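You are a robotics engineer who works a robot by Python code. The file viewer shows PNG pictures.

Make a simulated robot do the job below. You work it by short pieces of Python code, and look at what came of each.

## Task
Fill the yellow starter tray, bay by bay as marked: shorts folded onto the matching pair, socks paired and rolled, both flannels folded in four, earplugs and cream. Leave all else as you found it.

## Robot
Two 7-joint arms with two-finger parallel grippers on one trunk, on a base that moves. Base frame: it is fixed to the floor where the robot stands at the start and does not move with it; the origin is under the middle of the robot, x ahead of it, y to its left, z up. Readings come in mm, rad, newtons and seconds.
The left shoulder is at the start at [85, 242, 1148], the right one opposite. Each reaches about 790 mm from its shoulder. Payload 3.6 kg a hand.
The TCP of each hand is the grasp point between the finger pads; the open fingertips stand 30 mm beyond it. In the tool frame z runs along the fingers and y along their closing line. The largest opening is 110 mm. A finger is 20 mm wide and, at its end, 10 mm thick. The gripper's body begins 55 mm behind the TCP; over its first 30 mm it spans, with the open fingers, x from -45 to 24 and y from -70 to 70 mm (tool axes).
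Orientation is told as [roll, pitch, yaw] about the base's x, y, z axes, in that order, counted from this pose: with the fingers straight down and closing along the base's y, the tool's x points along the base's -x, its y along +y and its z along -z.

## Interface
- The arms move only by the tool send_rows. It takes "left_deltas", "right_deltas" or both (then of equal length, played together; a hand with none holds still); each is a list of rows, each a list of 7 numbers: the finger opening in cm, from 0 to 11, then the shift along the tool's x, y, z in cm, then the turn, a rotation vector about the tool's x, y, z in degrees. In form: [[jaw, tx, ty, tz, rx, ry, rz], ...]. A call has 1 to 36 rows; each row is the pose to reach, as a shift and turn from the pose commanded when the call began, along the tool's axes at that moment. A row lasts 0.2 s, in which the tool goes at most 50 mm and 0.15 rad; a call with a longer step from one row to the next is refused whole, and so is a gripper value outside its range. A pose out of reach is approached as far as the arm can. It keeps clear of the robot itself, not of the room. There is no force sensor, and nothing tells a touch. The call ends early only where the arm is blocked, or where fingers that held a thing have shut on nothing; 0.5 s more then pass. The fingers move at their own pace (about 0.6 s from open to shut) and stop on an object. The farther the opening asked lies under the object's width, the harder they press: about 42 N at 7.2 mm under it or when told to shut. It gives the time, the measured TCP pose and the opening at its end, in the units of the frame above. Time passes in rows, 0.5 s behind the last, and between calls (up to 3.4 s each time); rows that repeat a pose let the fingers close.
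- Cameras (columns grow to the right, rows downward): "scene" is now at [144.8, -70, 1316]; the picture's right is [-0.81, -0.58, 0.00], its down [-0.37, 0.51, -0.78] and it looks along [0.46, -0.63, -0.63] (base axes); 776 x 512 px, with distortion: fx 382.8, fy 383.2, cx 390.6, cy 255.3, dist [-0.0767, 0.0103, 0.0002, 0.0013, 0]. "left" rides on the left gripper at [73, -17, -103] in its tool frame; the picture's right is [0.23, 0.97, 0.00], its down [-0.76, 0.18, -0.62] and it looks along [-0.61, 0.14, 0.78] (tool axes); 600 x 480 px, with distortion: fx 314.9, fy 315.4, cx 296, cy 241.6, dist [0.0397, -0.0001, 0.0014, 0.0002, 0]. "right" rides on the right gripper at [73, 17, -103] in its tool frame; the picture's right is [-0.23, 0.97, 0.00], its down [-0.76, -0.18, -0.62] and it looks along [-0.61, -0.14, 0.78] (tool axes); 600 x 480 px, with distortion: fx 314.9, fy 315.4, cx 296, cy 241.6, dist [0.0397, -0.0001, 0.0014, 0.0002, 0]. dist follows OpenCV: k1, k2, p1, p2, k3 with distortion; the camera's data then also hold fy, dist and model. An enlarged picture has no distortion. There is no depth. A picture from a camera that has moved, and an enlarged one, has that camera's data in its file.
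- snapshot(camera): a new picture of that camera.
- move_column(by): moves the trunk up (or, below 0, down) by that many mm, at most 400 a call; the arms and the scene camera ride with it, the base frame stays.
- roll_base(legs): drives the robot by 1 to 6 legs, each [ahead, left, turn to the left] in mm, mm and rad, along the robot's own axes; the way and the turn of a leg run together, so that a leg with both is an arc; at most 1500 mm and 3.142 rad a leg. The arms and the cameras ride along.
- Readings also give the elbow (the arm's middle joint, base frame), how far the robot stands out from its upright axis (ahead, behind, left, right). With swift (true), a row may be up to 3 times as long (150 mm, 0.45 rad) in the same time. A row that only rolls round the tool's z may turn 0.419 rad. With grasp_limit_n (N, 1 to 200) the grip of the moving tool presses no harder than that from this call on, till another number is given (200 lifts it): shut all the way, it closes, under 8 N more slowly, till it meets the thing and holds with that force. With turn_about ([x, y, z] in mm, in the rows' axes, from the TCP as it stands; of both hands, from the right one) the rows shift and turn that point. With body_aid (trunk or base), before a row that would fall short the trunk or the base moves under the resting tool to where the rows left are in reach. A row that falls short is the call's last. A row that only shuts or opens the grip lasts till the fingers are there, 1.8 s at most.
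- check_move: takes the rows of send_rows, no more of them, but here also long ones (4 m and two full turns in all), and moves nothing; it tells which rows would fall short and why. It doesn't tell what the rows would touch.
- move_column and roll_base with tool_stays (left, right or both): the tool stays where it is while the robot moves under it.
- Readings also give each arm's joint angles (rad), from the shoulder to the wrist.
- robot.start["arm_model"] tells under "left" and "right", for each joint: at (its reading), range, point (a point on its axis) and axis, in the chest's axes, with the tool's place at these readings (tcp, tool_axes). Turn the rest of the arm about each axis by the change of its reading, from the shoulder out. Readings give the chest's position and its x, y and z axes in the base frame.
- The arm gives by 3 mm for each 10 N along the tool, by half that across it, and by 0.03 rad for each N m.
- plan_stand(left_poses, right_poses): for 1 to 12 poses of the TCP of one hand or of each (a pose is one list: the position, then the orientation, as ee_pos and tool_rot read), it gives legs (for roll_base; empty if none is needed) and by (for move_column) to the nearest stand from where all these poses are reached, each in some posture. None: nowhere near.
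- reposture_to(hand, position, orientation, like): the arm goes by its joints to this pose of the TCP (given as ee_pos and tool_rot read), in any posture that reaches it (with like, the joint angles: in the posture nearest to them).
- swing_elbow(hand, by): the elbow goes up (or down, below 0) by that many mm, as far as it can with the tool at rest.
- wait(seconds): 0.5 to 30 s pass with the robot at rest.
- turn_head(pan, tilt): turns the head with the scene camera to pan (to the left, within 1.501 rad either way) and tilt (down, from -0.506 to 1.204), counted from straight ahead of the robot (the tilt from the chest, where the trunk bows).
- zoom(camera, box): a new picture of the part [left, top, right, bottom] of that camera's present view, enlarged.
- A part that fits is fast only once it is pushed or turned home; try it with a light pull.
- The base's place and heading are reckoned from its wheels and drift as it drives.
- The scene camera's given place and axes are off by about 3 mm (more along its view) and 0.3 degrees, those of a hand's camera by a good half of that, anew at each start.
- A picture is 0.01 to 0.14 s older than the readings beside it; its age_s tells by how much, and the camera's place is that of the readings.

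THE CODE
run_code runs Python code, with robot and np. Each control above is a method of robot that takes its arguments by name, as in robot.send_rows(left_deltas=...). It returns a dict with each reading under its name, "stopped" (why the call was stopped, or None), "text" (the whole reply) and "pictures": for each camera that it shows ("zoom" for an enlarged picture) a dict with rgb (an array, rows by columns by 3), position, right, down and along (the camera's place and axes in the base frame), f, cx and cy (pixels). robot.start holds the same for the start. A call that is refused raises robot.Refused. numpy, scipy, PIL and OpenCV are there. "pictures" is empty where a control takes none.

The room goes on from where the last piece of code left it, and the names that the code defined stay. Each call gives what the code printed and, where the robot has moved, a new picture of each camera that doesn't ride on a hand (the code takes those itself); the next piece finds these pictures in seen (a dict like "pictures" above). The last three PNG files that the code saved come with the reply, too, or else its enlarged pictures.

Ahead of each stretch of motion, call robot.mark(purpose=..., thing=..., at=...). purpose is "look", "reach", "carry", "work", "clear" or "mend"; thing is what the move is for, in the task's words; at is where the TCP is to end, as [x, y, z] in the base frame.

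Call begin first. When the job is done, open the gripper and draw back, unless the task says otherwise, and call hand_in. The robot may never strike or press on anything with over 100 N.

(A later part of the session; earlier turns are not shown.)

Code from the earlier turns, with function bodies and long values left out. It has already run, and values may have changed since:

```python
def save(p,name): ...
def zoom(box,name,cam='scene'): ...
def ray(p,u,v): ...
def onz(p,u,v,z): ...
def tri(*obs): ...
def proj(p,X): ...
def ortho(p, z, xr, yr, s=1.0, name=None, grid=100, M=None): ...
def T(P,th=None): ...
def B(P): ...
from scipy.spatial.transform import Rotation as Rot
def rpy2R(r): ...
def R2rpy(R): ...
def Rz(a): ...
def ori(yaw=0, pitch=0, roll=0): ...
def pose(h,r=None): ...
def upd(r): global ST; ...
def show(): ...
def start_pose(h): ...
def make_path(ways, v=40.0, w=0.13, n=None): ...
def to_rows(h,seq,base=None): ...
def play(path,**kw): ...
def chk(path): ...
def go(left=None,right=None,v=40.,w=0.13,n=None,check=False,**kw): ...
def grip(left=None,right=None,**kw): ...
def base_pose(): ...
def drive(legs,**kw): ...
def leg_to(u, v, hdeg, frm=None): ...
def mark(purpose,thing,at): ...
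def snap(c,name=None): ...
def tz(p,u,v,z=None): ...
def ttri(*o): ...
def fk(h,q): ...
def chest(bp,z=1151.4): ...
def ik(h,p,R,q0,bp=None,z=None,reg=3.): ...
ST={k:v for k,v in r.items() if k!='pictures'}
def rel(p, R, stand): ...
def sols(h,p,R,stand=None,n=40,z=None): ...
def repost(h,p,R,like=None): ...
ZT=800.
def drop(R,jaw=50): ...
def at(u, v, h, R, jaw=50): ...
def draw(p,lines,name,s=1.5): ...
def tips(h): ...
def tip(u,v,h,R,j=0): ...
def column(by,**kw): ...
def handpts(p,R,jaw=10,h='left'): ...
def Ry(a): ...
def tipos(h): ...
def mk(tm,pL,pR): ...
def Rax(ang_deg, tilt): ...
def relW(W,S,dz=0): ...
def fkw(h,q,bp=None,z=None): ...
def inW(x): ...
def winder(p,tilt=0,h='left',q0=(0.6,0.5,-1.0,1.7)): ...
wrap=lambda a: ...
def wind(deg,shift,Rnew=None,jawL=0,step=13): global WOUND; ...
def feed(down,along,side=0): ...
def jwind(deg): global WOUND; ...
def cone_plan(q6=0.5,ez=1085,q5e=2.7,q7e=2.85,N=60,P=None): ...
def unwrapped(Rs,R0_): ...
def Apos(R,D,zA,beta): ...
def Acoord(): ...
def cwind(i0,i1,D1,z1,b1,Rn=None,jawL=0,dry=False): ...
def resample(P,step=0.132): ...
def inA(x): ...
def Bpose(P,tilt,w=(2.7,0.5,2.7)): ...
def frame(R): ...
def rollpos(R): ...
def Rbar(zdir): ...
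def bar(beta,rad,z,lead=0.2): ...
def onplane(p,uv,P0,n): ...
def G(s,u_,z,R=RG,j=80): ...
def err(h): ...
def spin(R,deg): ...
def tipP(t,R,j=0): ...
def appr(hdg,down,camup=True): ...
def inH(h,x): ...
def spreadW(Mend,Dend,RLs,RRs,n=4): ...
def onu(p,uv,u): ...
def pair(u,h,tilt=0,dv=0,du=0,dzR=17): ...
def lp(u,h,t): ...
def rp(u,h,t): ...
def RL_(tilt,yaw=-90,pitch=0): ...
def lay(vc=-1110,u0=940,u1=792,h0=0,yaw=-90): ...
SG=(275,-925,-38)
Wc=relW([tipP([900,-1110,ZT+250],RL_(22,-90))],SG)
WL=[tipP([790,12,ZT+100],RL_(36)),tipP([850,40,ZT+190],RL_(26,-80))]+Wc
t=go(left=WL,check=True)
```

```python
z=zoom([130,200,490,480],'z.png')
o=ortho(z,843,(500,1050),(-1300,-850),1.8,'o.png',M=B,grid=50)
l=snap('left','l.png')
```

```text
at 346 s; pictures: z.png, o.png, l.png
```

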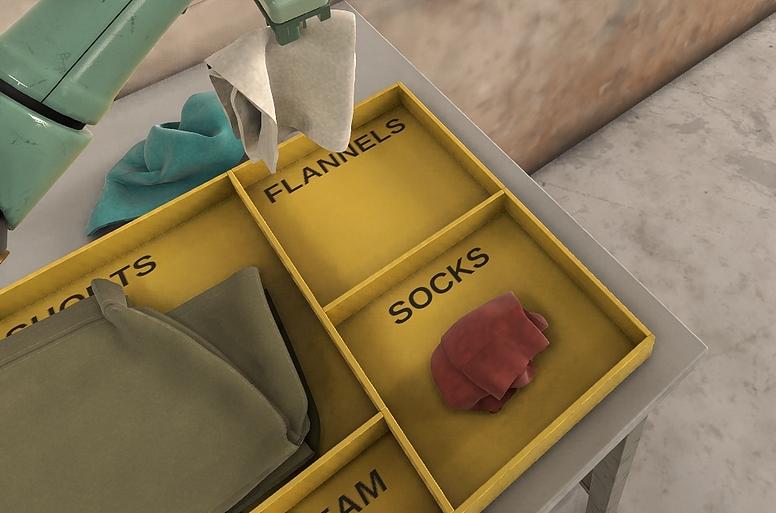

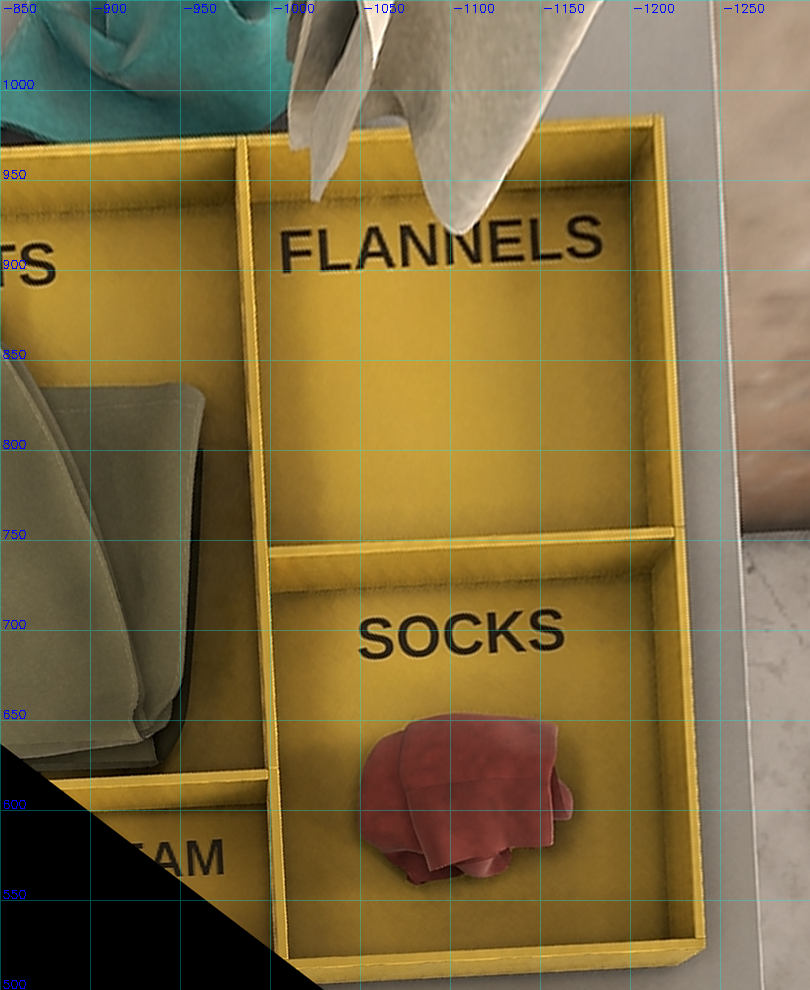

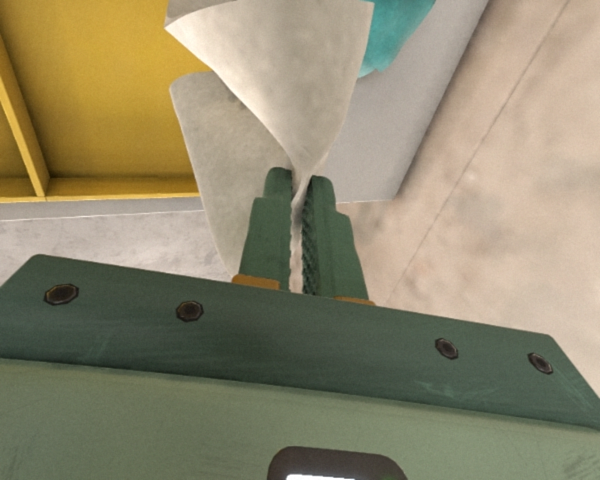

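```python
print(tz(z,706,348,800))
def Rb(tilt,d=3): return Rz(np.radians(d))@RL_(tilt)
def lay(uf,vf,u0,d=3,h0=0,tl=45):
    sl=np.tan(np.radians(d))
    P=[(u0,200,22),(u0,150,24),(u0-12,125,27),(u0-50,92,33),(u0-100,58,40),(uf,38,tl)]
    return [tipP([u,vf+(u-uf)*sl,ZT+h0+h],Rb(t,d)) for u,h,t in P]
WL=lay(808,-1123,950)
t=go(left=WL,check=True,v=25); print(t)
if 'every row' in t:
    mark('carry','white flannel',list(WL[-1][0]))
    go(left=WL,v=25)
    show(); print(err('left'))
    z=zoom([170,220,410,400],'z.png'); l=snap('left','l.png')
```

```text
[  494.4 -1292.7   800. ]
14 rows: every row is in reach
every row is in reach
left [  786.6 -1123.6   858.4] [ 44.9   0.1 -86.9] jaw 7.0 q [ 0.74  0.15 -1.15  1.17  0.44 -1.78  0.69] elb [ 628. -851. 1065.]
right [  398.7 -1306.8  1039.8] [-1.00e-01  5.21e+01 -1.45e+02] jaw 33.6 q [ 1.42  1.48 -1.89  2.21 -1.17  0.54 -1.26] elb [   14. -1406.  1281.]
base [ 274.5 -911.1] -37.2 chest z 1302.9 t 349.7 out [570.0, 300.0, 340.0, 620.0] stopped None
[-0.2  0.5 -0.8]
at 350 s; pictures: scene, z.png, l.png
```

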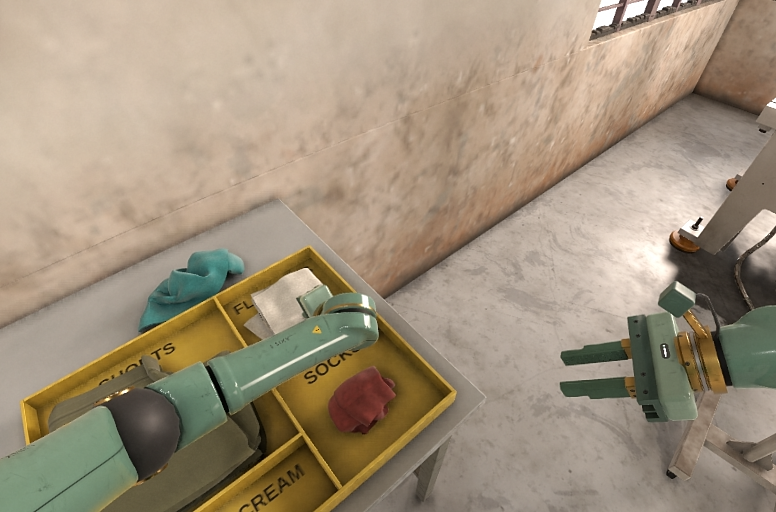

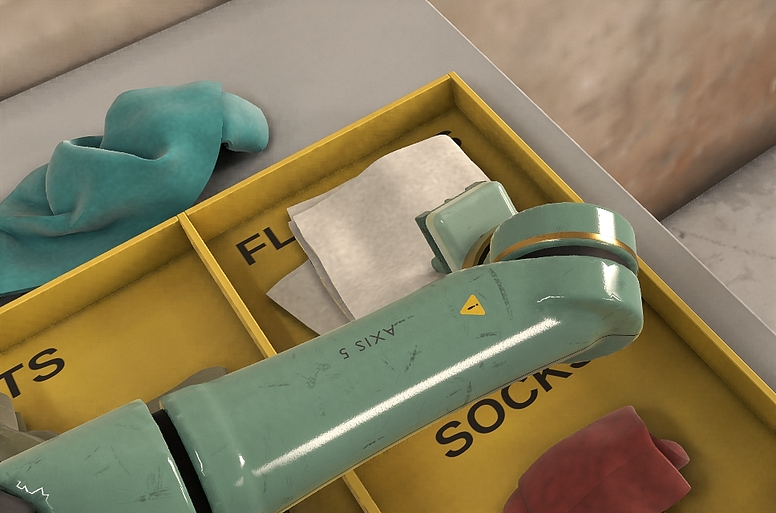

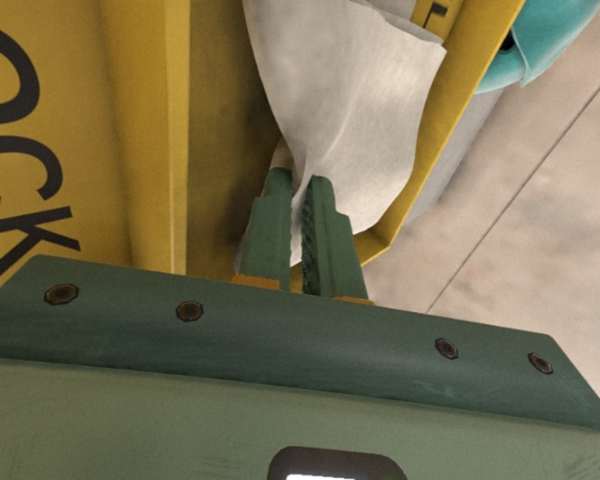

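```python
z2=zoom([230,255,350,355],'z2.png')
o=ortho(z2,812,(750,1000),(-1240,-970),3,'o.png',M=B,grid=50)
l1=zoom([220,0,520,260],'l1.png','left')
```

```text
at 350 s; pictures: z2.png, o.png, l1.png
```

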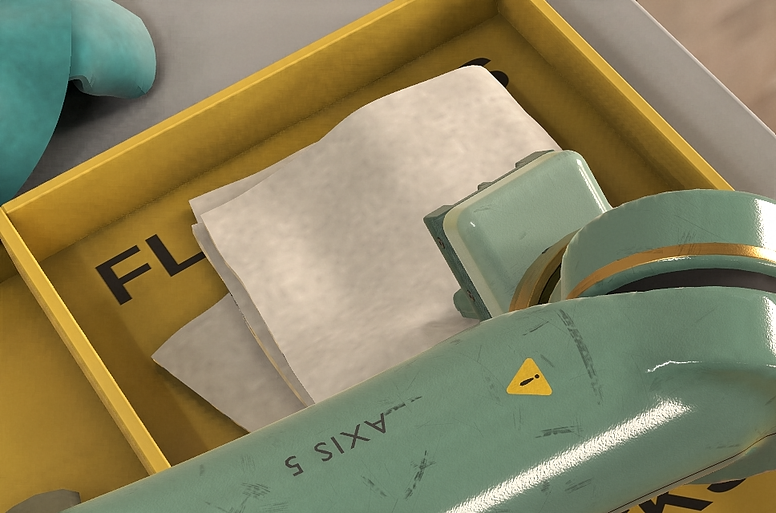

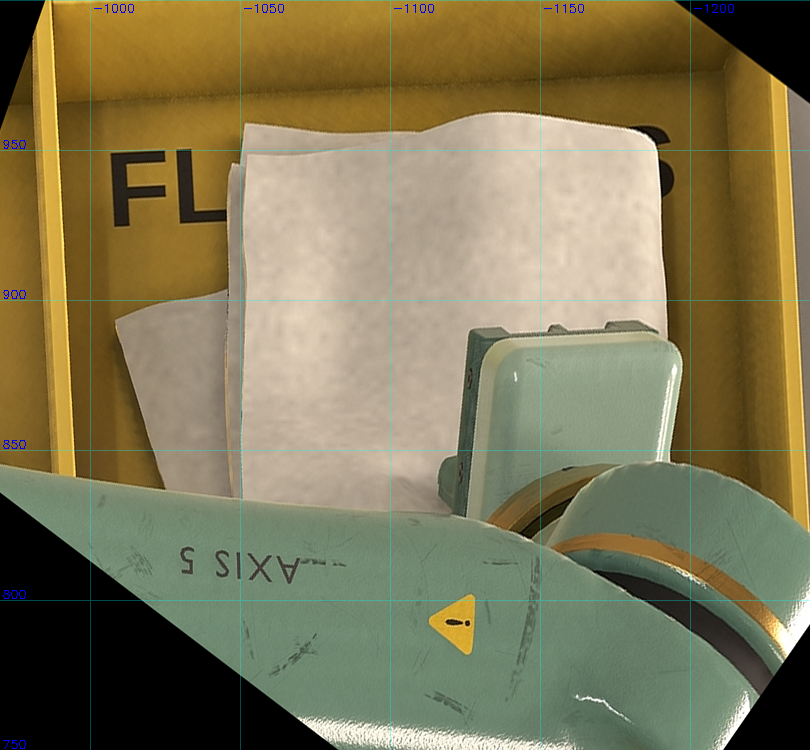

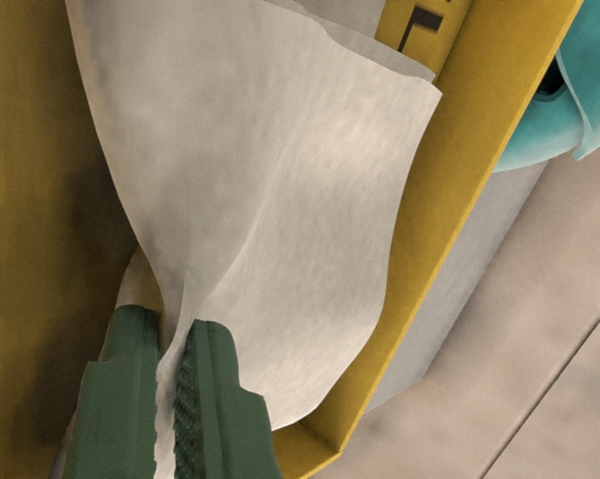

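```python
p,R=start_pose('left')
mark('clear','white flannel',[860,-985,960])
WL=[(p-R@[0,0,30]+[0,0,4],R,24),(p-R@[0,0,60]+[0,0,25],R,24),tipP([850,-1020,ZT+150],Rb(25),10),tipP([880,-985,ZT+140],Rb(10),0)]
t=go(left=WL,check=True); print(t)
if 'every row' in t:
    grip(left=24)
    go(left=WL,v=32)
    show()
    z2=zoom([215,240,395,390],'z2.png'); l=snap('left','l.png')
    o=ortho(z2,812,(730,1000),(-1240,-970),3,'o.png',M=B,grid=50)
```

```text
9 rows: every row is in reach
every row is in reach
left [ 874.8 -985.   969.7] [  9.9  -0.2 -87.3] jaw 0.0 q [ 0.7   0.47 -0.45  1.49  1.33 -2.27  0.28] elb [ 681. -754. 1088.]
right [  398.5 -1306.8  1039.8] [-1.000e-01  5.210e+01 -1.451e+02] jaw 33.6 q [ 1.42  1.48 -1.89  2.21 -1.18  0.54 -1.26] elb [   14. -1406.  1281.]
base [ 274.5 -911.1] -37.2 chest z 1302.7 t 353.0 out [580.0, 300.0, 450.0, 620.0] stopped None
at 353 s; pictures: scene, z2.png, l.png, o.png
```

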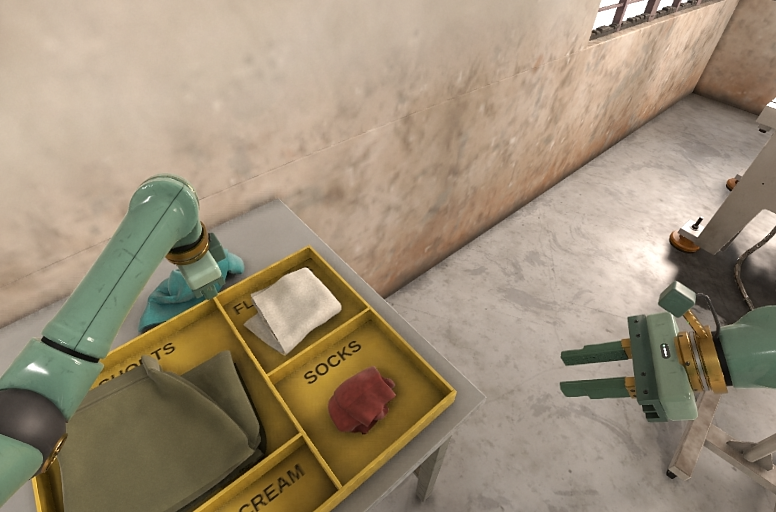

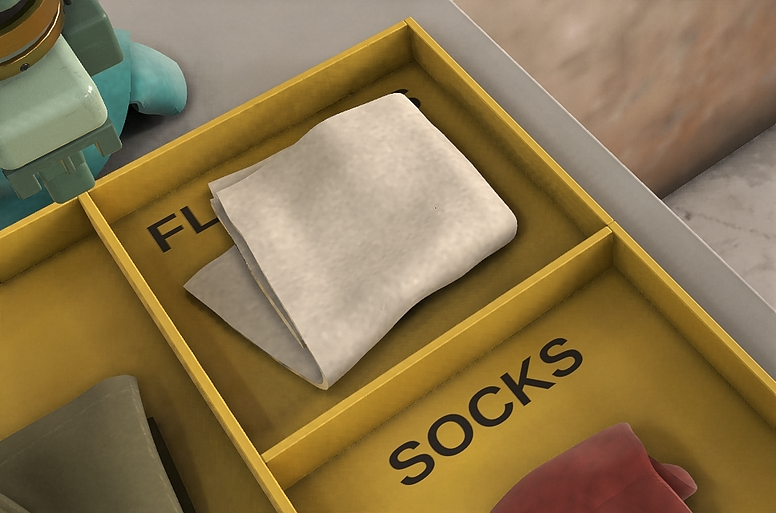

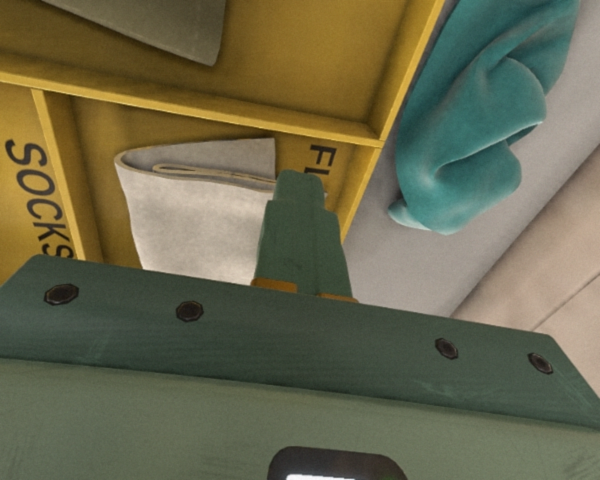

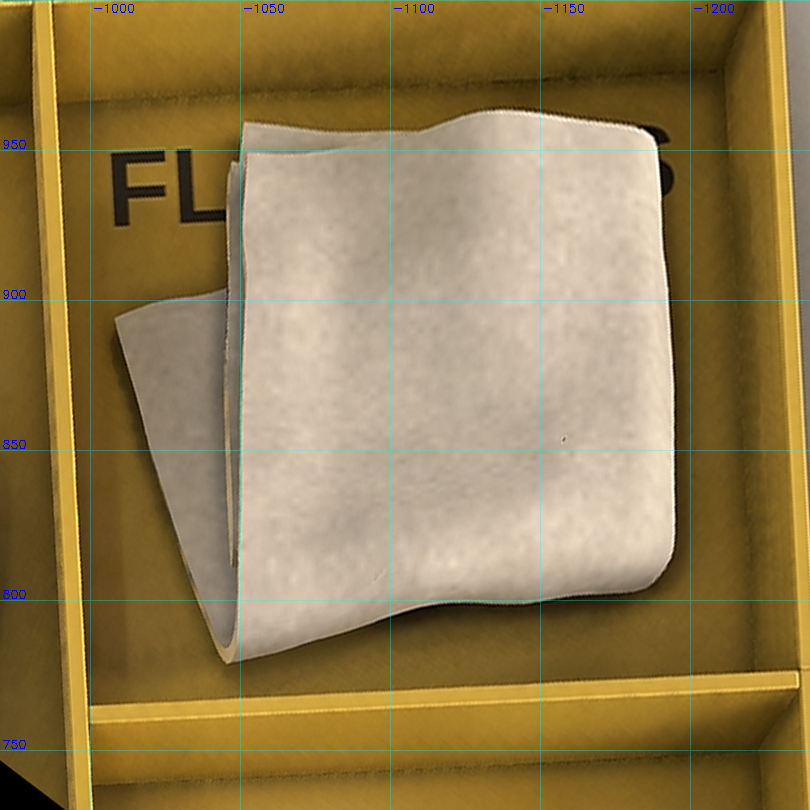

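```python
l1=zoom([100,100,400,260],'l1.png','left')
o=ortho(l1,808,(730,1000),(-1130,-940),3,'o.png',M=B,grid=50)
print(tz(z2,184,288,808), tz(l,275,138,808), ttri((z2,184,288),(l,275,138)))
```

```text
[  895.2 -1008.3   808. ] [  892.5 -1012.    808. ] (array([  890.7, -1008.7,   814.5]), [0.9, 0.9])
at 353 s; pictures: l1.png, o.png
```

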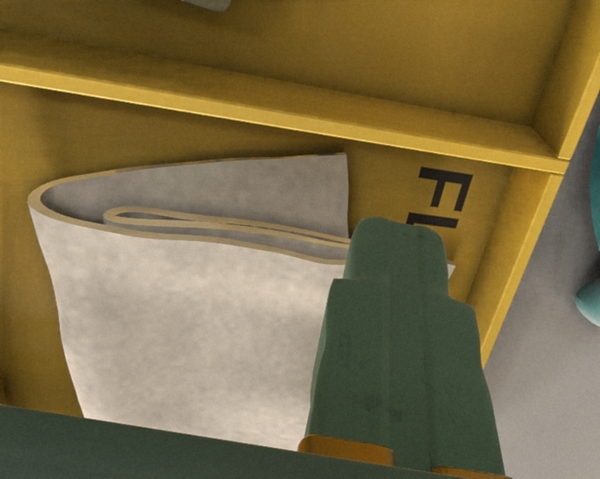

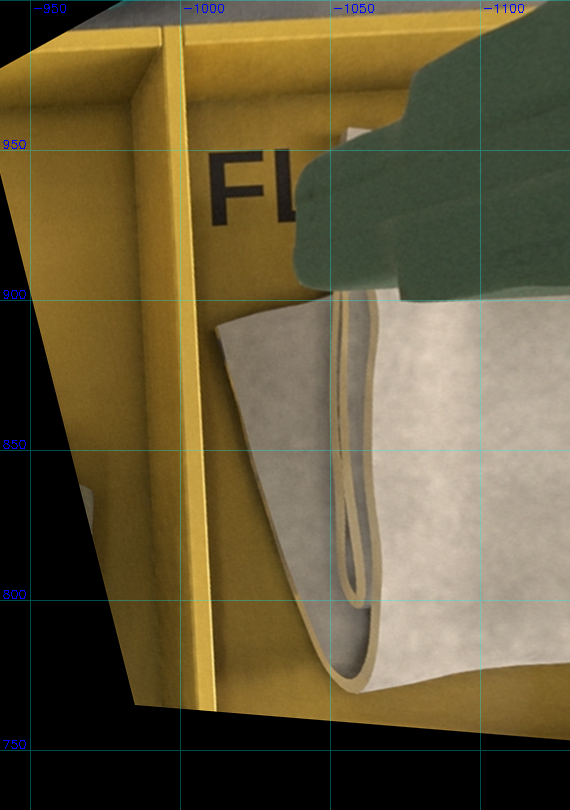

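```python
Rw_=Rb(10)
W1=[tip(884,-1026,60,Rw_),tip(887,-1028,18,Rw_),tip(887,-1028,8,Rw_)]
W2=[tip(920,-1032,7,Rw_),tip(950,-1036,7,Rw_)]
t=go(left=W1+W2,check=True); print(t)
if 'every row' in t:
    mark('work','white flannel',list(W2[-1][0]))
    go(left=W1,v=25)
    print(err('left'),tipos('left'))
    l=snap('left','l.png')
```

```text
7 rows: left hand would fall short: row 7 (row 7: the arm is stretched; short by 10.0 mm and 0.0 rad; the last pose is in reach with the trunk moved by -100.0 mm; with body_aid the robot looks for a place from which the rows are in reach)
left hand would fall short: row 7 (row 7: the arm is stretched; short by 10.0 mm and 0.0 rad; the last pose is in reach with the trunk moved by -100.0 mm; with body_aid the robot looks for a place from which the rows are in reach)
at 353 s; pictures: scene
```

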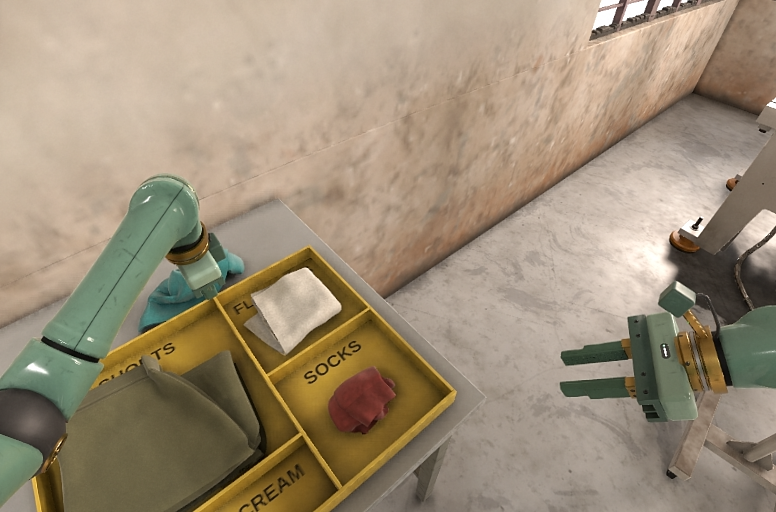

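```python
Rw_=Rb(20)
W1=[tip(882,-1026,60,Rw_),tip(889,-1028,18,Rw_),tip(890,-1028,7,Rw_)]
W2=[tip(920,-1032,7,Rw_),tip(952,-1036,7,Rw_)]
t=go(left=W1+W2,check=True); print(t)
if 'every row' in t:
    mark('work','white flannel',list(W2[-1][0]))
    go(left=W1,v=25)
    print(err('left'),tipos('left'))
    l=snap('left','l.png')
```

```text
7 rows: every row is in reach
every row is in reach
[0.2 0.2 1.2] [  890.         -1028.           810.42020143]
at 355 s; pictures: scene, l.png
```

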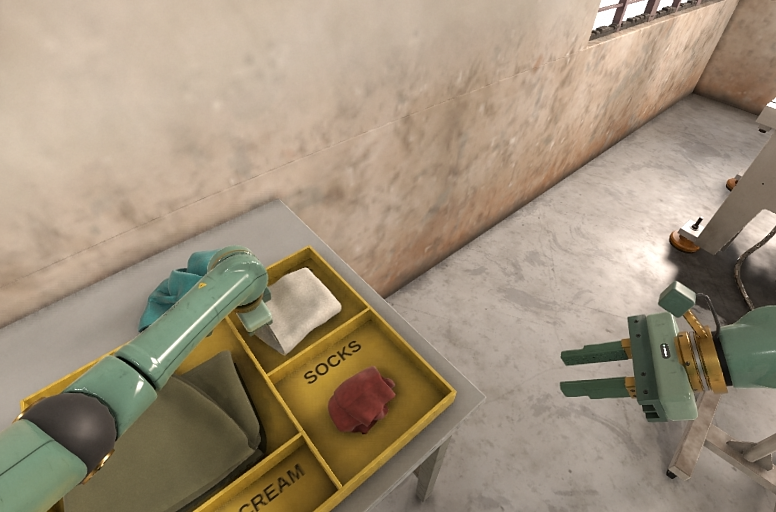

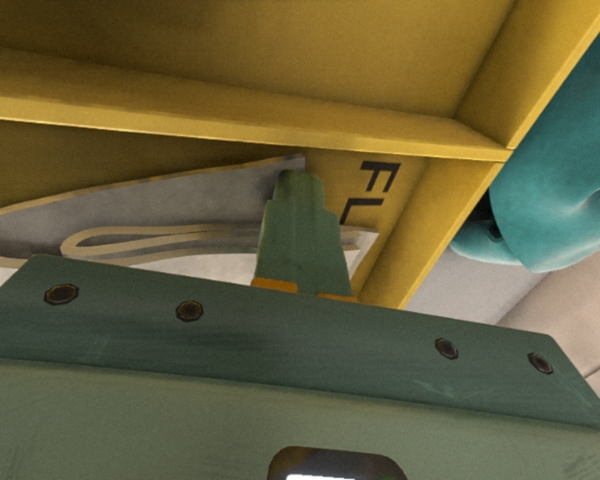

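```python
go(left=[tip(912,-1032,6.5,Rw_),tip(938,-1036,6.5,Rw_)],v=10)
print(err('left'),tipos('left'))
l=snap('left','l.png');z2=zoom([215,240,395,390],'z2.png')
```

```text
[-0.1 -0.7  1.7] [  938.         -1036.           809.92020143]
at 357 s; pictures: scene, l.png, z2.png
```

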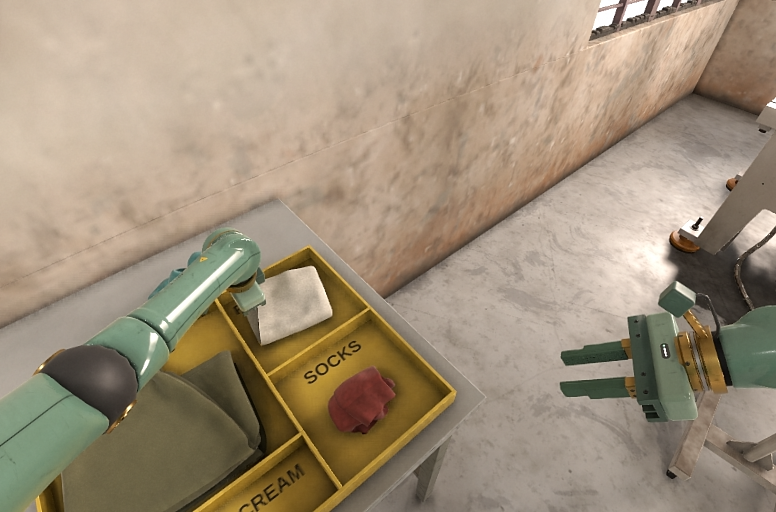

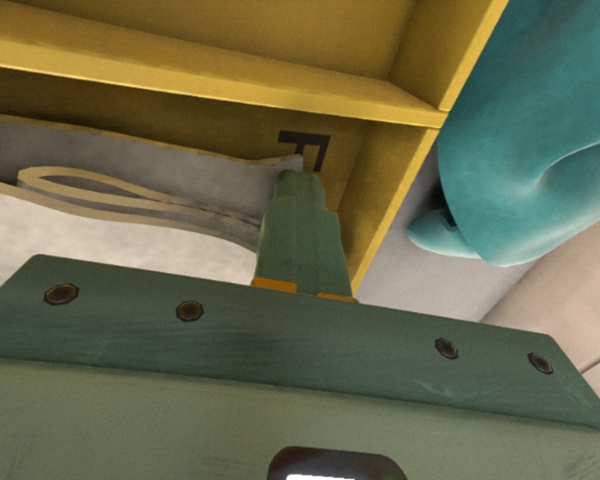

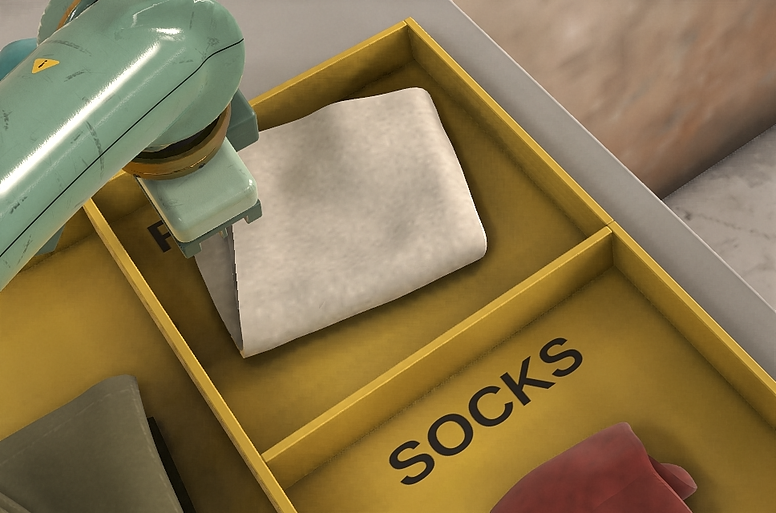

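```python
o=ortho(z2,812,(730,1000),(-1240,-970),3,'o.png',M=B,grid=50)
o=ortho(l,812,(790,1000),(-1130,-970),4,'o2.png',M=B,grid=50)
```

```text
at 357 s; pictures: o.png, o2.png
```

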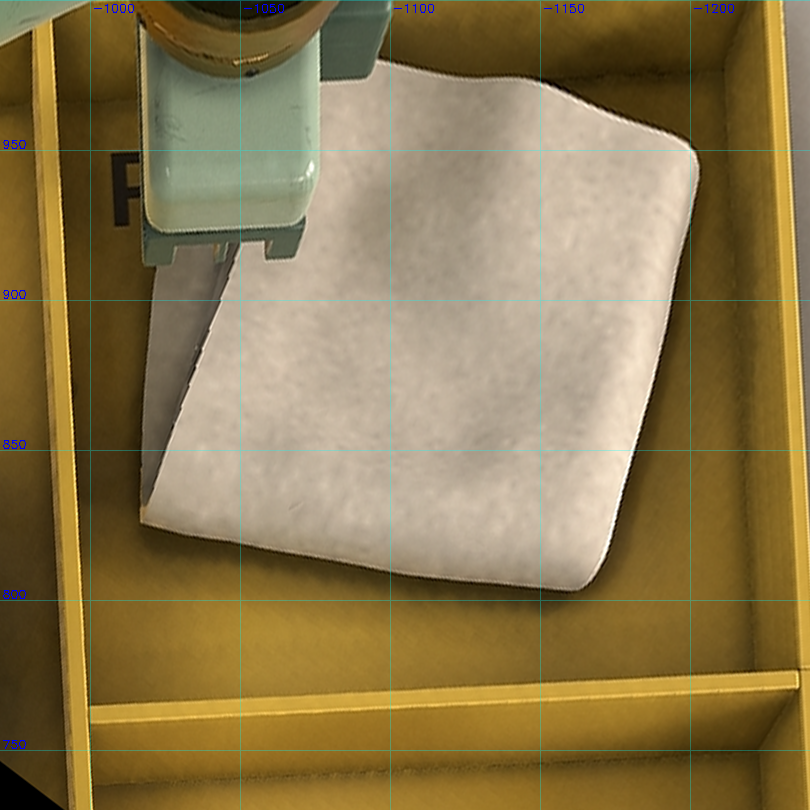

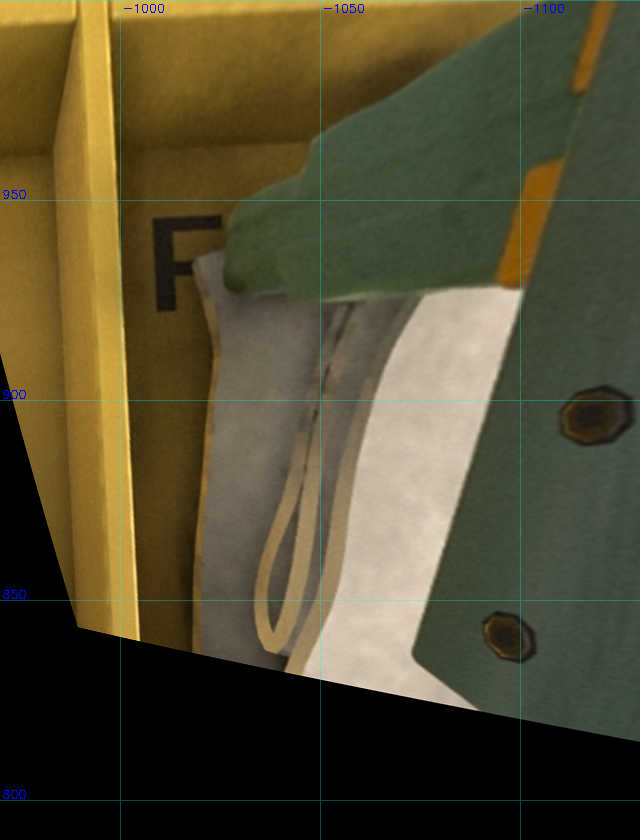

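```python
go(left=[tip(947,-1044,6.5,Rw_),tip(954,-1058,6.5,Rw_)],v=8)
print(err('left'),tipos('left'))
l=snap('left','l.png');z2=zoom([215,240,395,390],'z2.png')
o=ortho(z2,812,(730,1000),(-1240,-970),3,'o.png',M=B,grid=50)
```

```text
[-0.1 -0.1  1.7] [  954.         -1058.           809.92020143]
at 358 s; pictures: scene, l.png, z2.png, o.png
```

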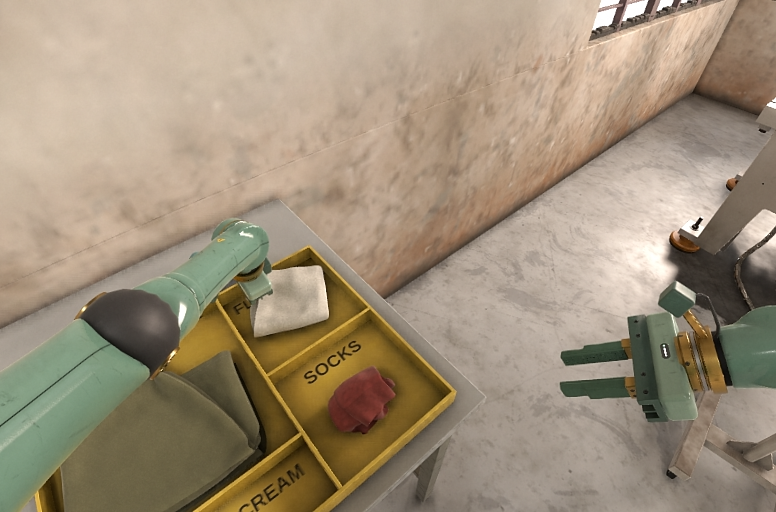

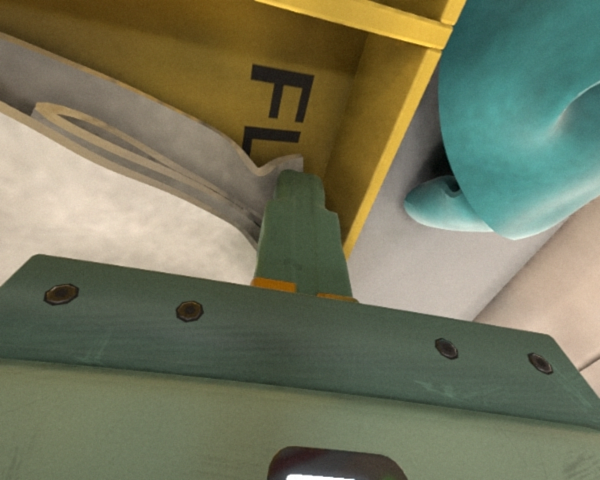

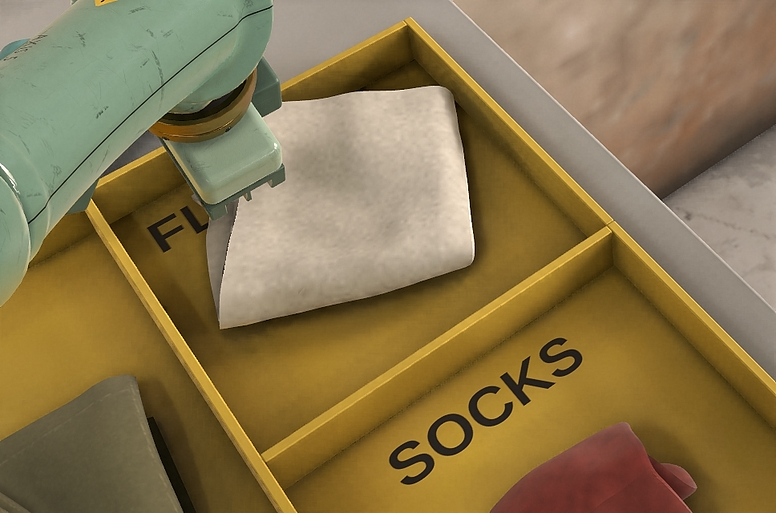

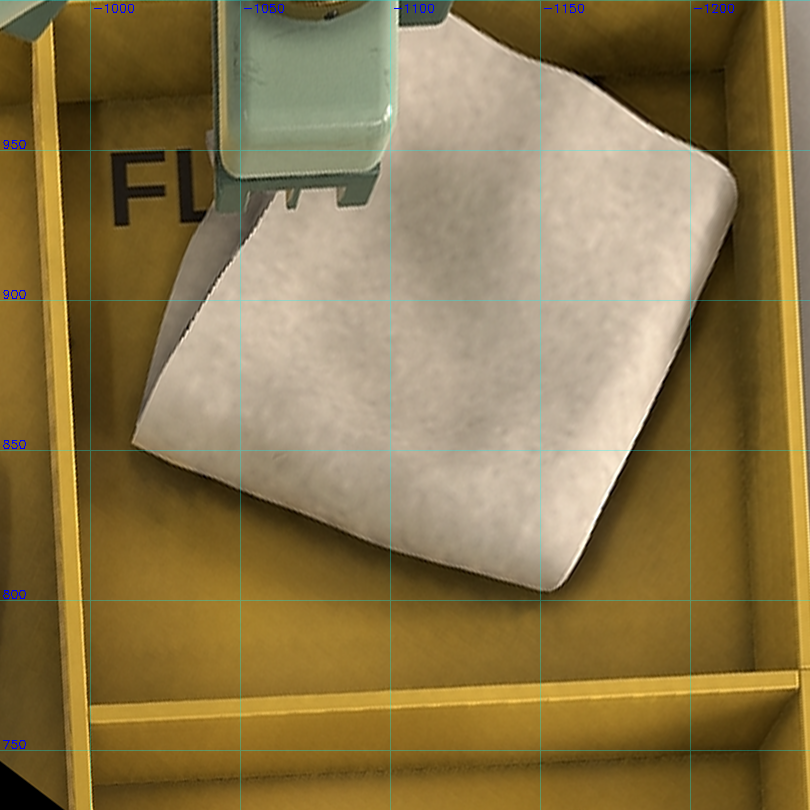

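```python
mark('mend','white flannel',[875,-1040,838])
go(left=[tip(935,-1042,6.5,Rw_),tip(910,-1036,6.5,Rw_),tip(886,-1036,6.5,Rw_)],v=12)
print(err('left'),tipos('left'))
l=snap('left','l.png');z2=zoom([215,240,395,390],'z2.png')
o=ortho(z2,812,(730,1000),(-1240,-970),3,'o.png',M=B,grid=50)
```

```text
[ 0.7 -0.6  1.5] [  886.         -1036.           809.92020143]
at 360 s; pictures: scene, l.png, z2.png, o.png
```

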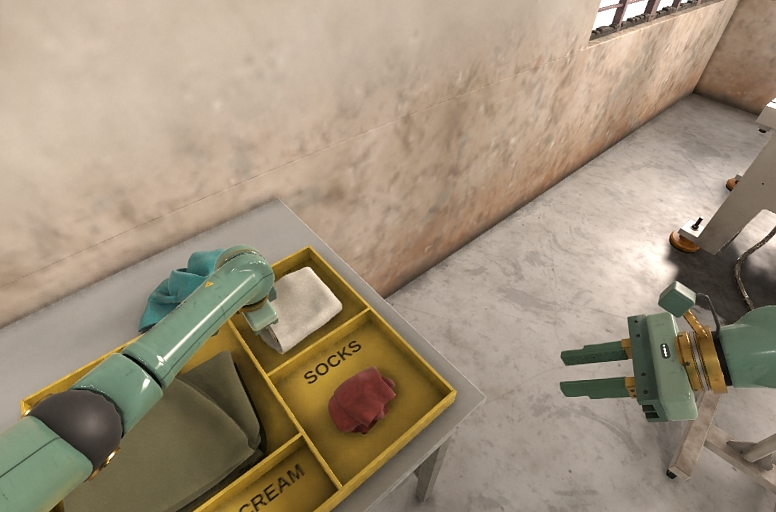

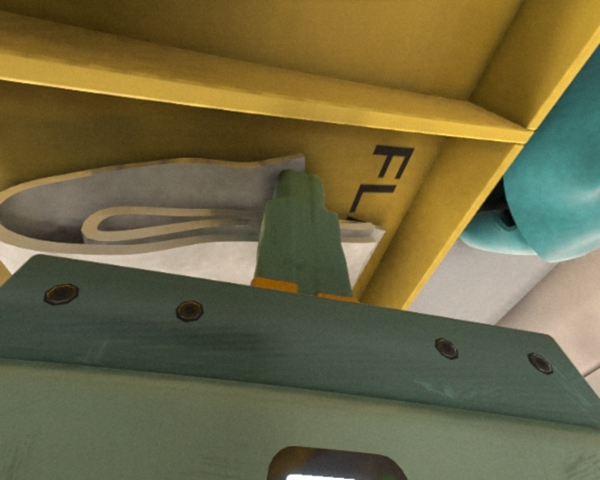

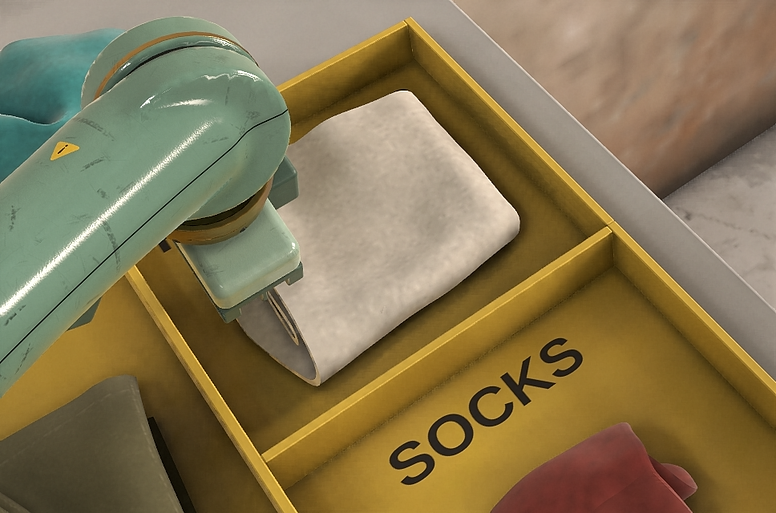

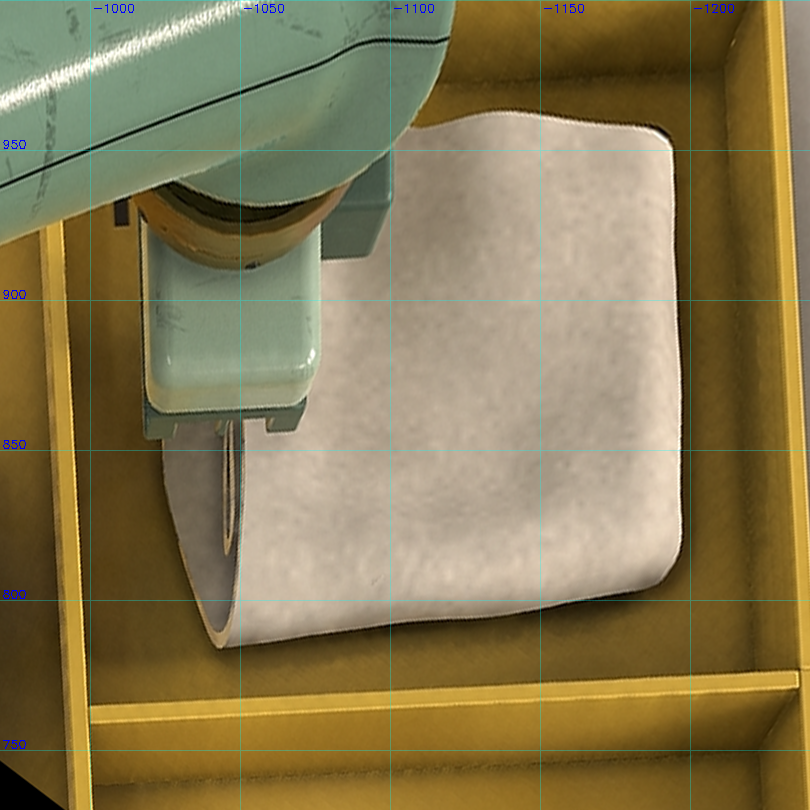

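```python
def Rc(tilt=18,d=3,lean=0): return Rz(np.radians(d))@Ry(-tilt)@ori(-180,0)@Rot.from_euler('x',lean,degrees=True).as_matrix()
print(Rc()[:,2],Rc(lean=20)[:,2])
W1=[tip(884,-1036,45,Rb(20),20),tipP([905,-1050,ZT+85],Rz(np.radians(3))@Ry(-18)@ori(-135,0),45),tipP([925,-1062,ZT+62],Rc(),55)]
W2=[tipP([940,-1062,ZT+12],Rc(),55),tipP([915,-1066,ZT+85],Rc(15,10),0),tipP([884,-1050,ZT+25],Rc(12,19),0)]
t=go(left=W1+W2,check=True); print(t)
if 'every row' in t:
    mark('mend','white flannel',list(W2[0][0]))
    go(left=W1)
    show()
    l=snap('left','l.png');z2=zoom([215,240,395,390],'z2.png')
    o=ortho(l,815,(790,1000),(-1180,-970),3,'o.png',M=B,grid=50)
```

```text
[ 0.3085935   0.0161727  -0.95105652] [ 0.27208308  0.35674878 -0.89370079]
19 rows: every row is in reach
every row is in reach
left [  915.4 -1062.7   889.9] [   0.    18.  -176.9] jaw 54.2 q [ 0.96  0.34 -0.93  0.91  1.03 -1.56 -1.51] elb [ 699. -830. 1127.]
right [  398.6 -1306.9  1039.7] [-1.000e-01  5.210e+01 -1.451e+02] jaw 33.6 q [ 1.42  1.48 -1.89  2.21 -1.18  0.54 -1.26] elb [   14. -1406.  1281.]
base [ 274.5 -911.1] -37.2 chest z 1302.7 t 363.4 out [640.0, 300.0, 400.0, 620.0] stopped None
at 363 s; pictures: scene, l.png, z2.png, o.png
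```

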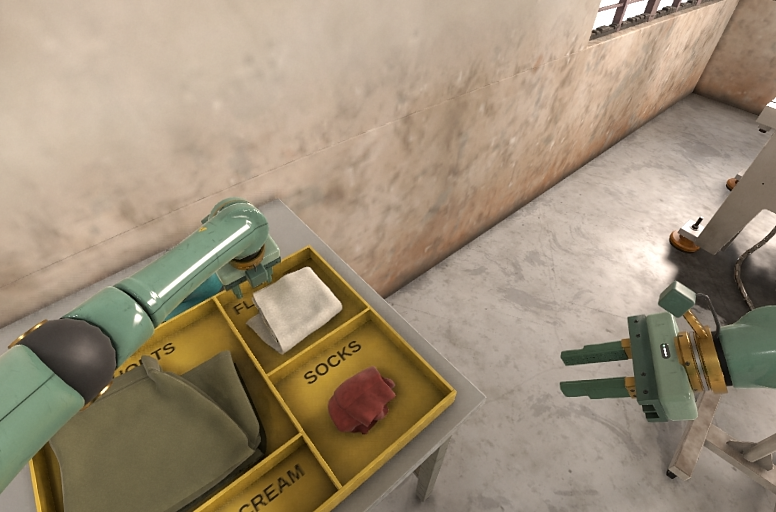

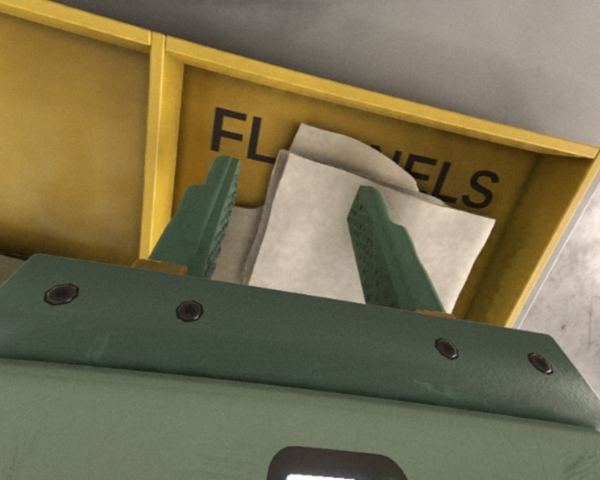

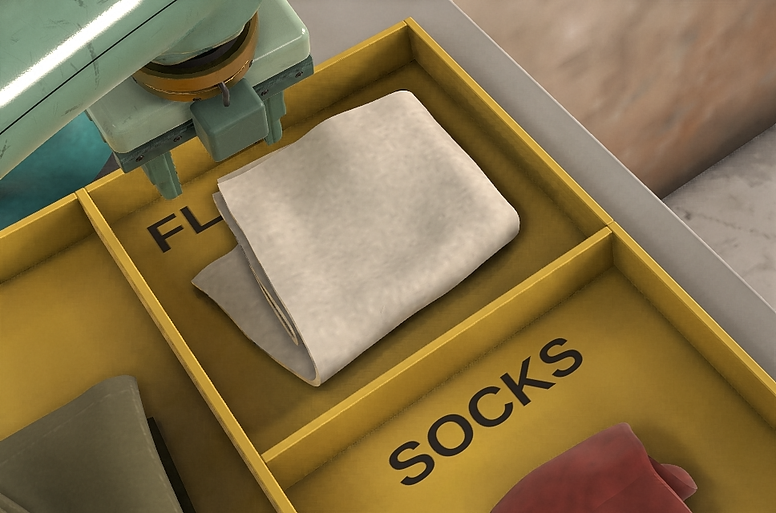

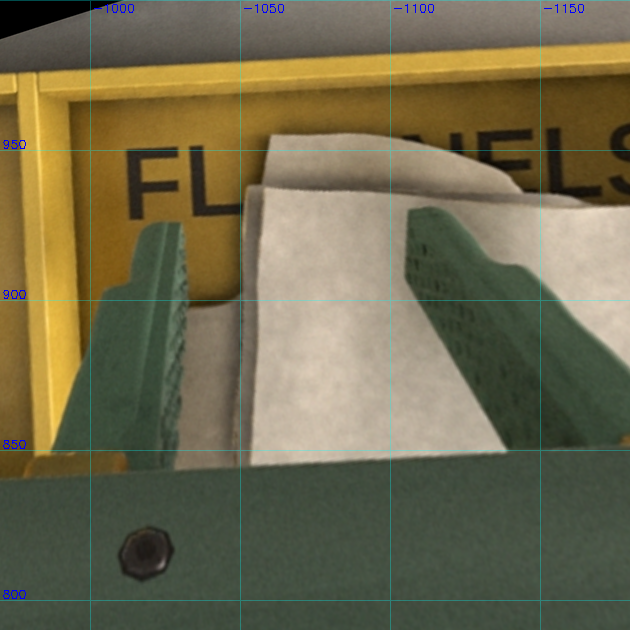

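```python
l1=zoom([200,100,400,260],'l1.png','left')
z3=zoom([238,268,308,338],'z3.png')
```

```text
at 363 s; pictures: l1.png, z3.png
```

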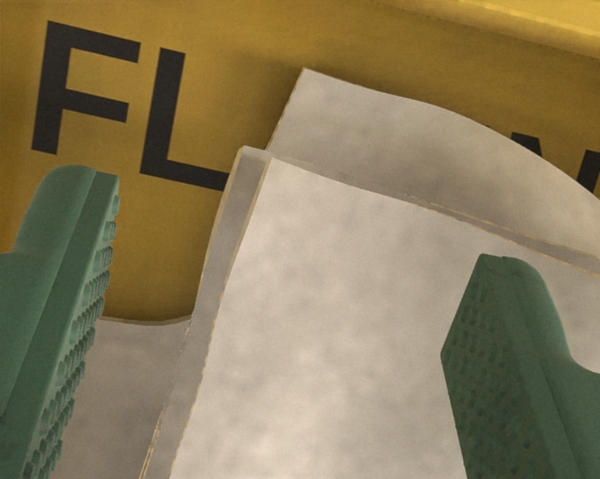

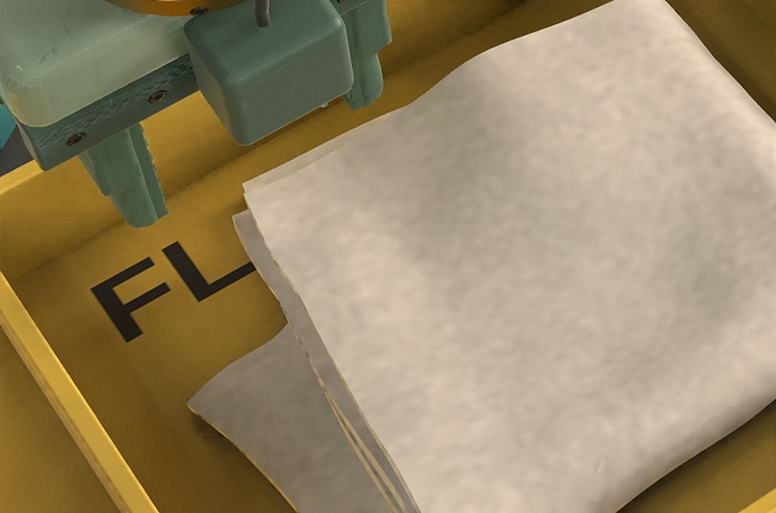

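```python
Lp={'top':(269,154),'b':(244,147),'c':(303,68)}; Sp={'top':(247,194),'x':(244,184),'y':(233,217)}
for a in Lp:
    for b in Sp:
        P_,e=ttri((l1,*Lp[a]),(z3,*Sp[b])); print(a,b,P_,e)
print(tz(z3,187,403,809))
```

```text
top top [  938.9 -1056.1   829. ] [1.1, 1.1]
top x [  939.2 -1056.1   833.1] [0.7, 0.7]
top y [  938.6 -1053.2   823.3] [4.3, 4.3]
b top [  938.8 -1053.7   829.1] [1.3, 1.3]
b x [  939.  -1053.7   833.2] [1.6, 1.6]
b y [  938.6 -1050.8   823.2] [1.8, 1.8]
c top [  955.1 -1058.8   811.1] [1.8, 1.8]
c x [  955.1 -1058.8   815.7] [1.5, 1.5]
c y [  955.2 -1056.    804.9] [5.1, 5.1]
[  896.8 -1013.8   809. ]
at 363 s; pictures: none, as the robot has not moved
```

```python
W=[tip(930,-1084,40,Rc(),40),tip(932,-1086,20,Rc(),40),tip(932,-1086,11,Rc(),40)]
t=go(left=W,check=True); print(t)
if 'every row' in t:
    go(left=W,v=16)
    print(err('left'))
    l=snap('left','l.png')
```

```text
3 rows: every row is in reach
every row is in reach
[-0.2  0.4  4.2]
at 365 s; pictures: scene, l.png
```

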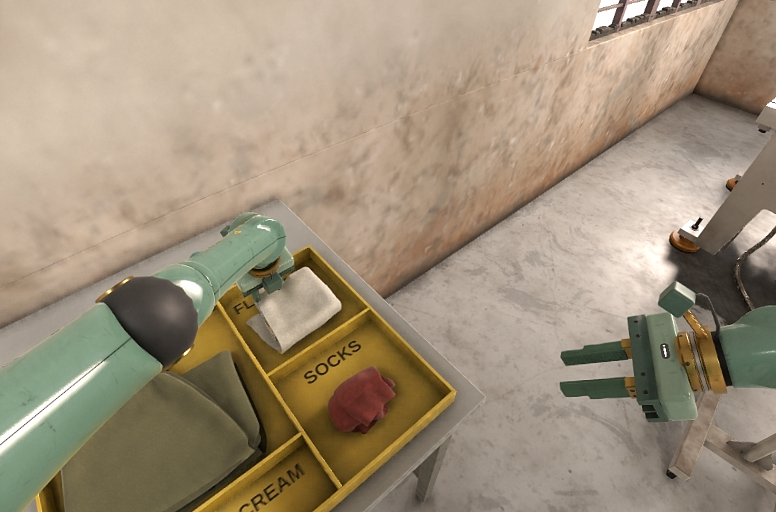

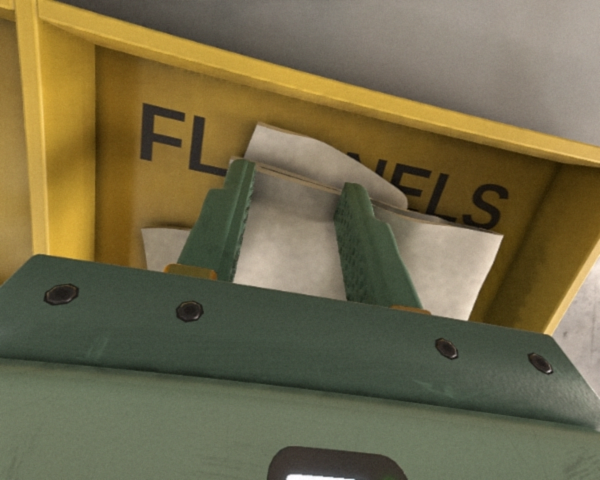

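```python
grip(left=0)
print(ST['left_gripper_width'],err('left'))
go(left=[tipP([926,-1088,ZT+40],Rc(17,4)),tipP([912,-1090,ZT+72],Rc(15,7))],v=14)
print(ST['left_gripper_width'],err('left'))
l=snap('left','l.png');z2=zoom([215,240,395,390],'z2.png')
```

```text
3.8 [-0.2 -0.2  4. ]
3.8 [-0.7 -0.7 -0.6]
at 369 s; pictures: scene, l.png, z2.png
```

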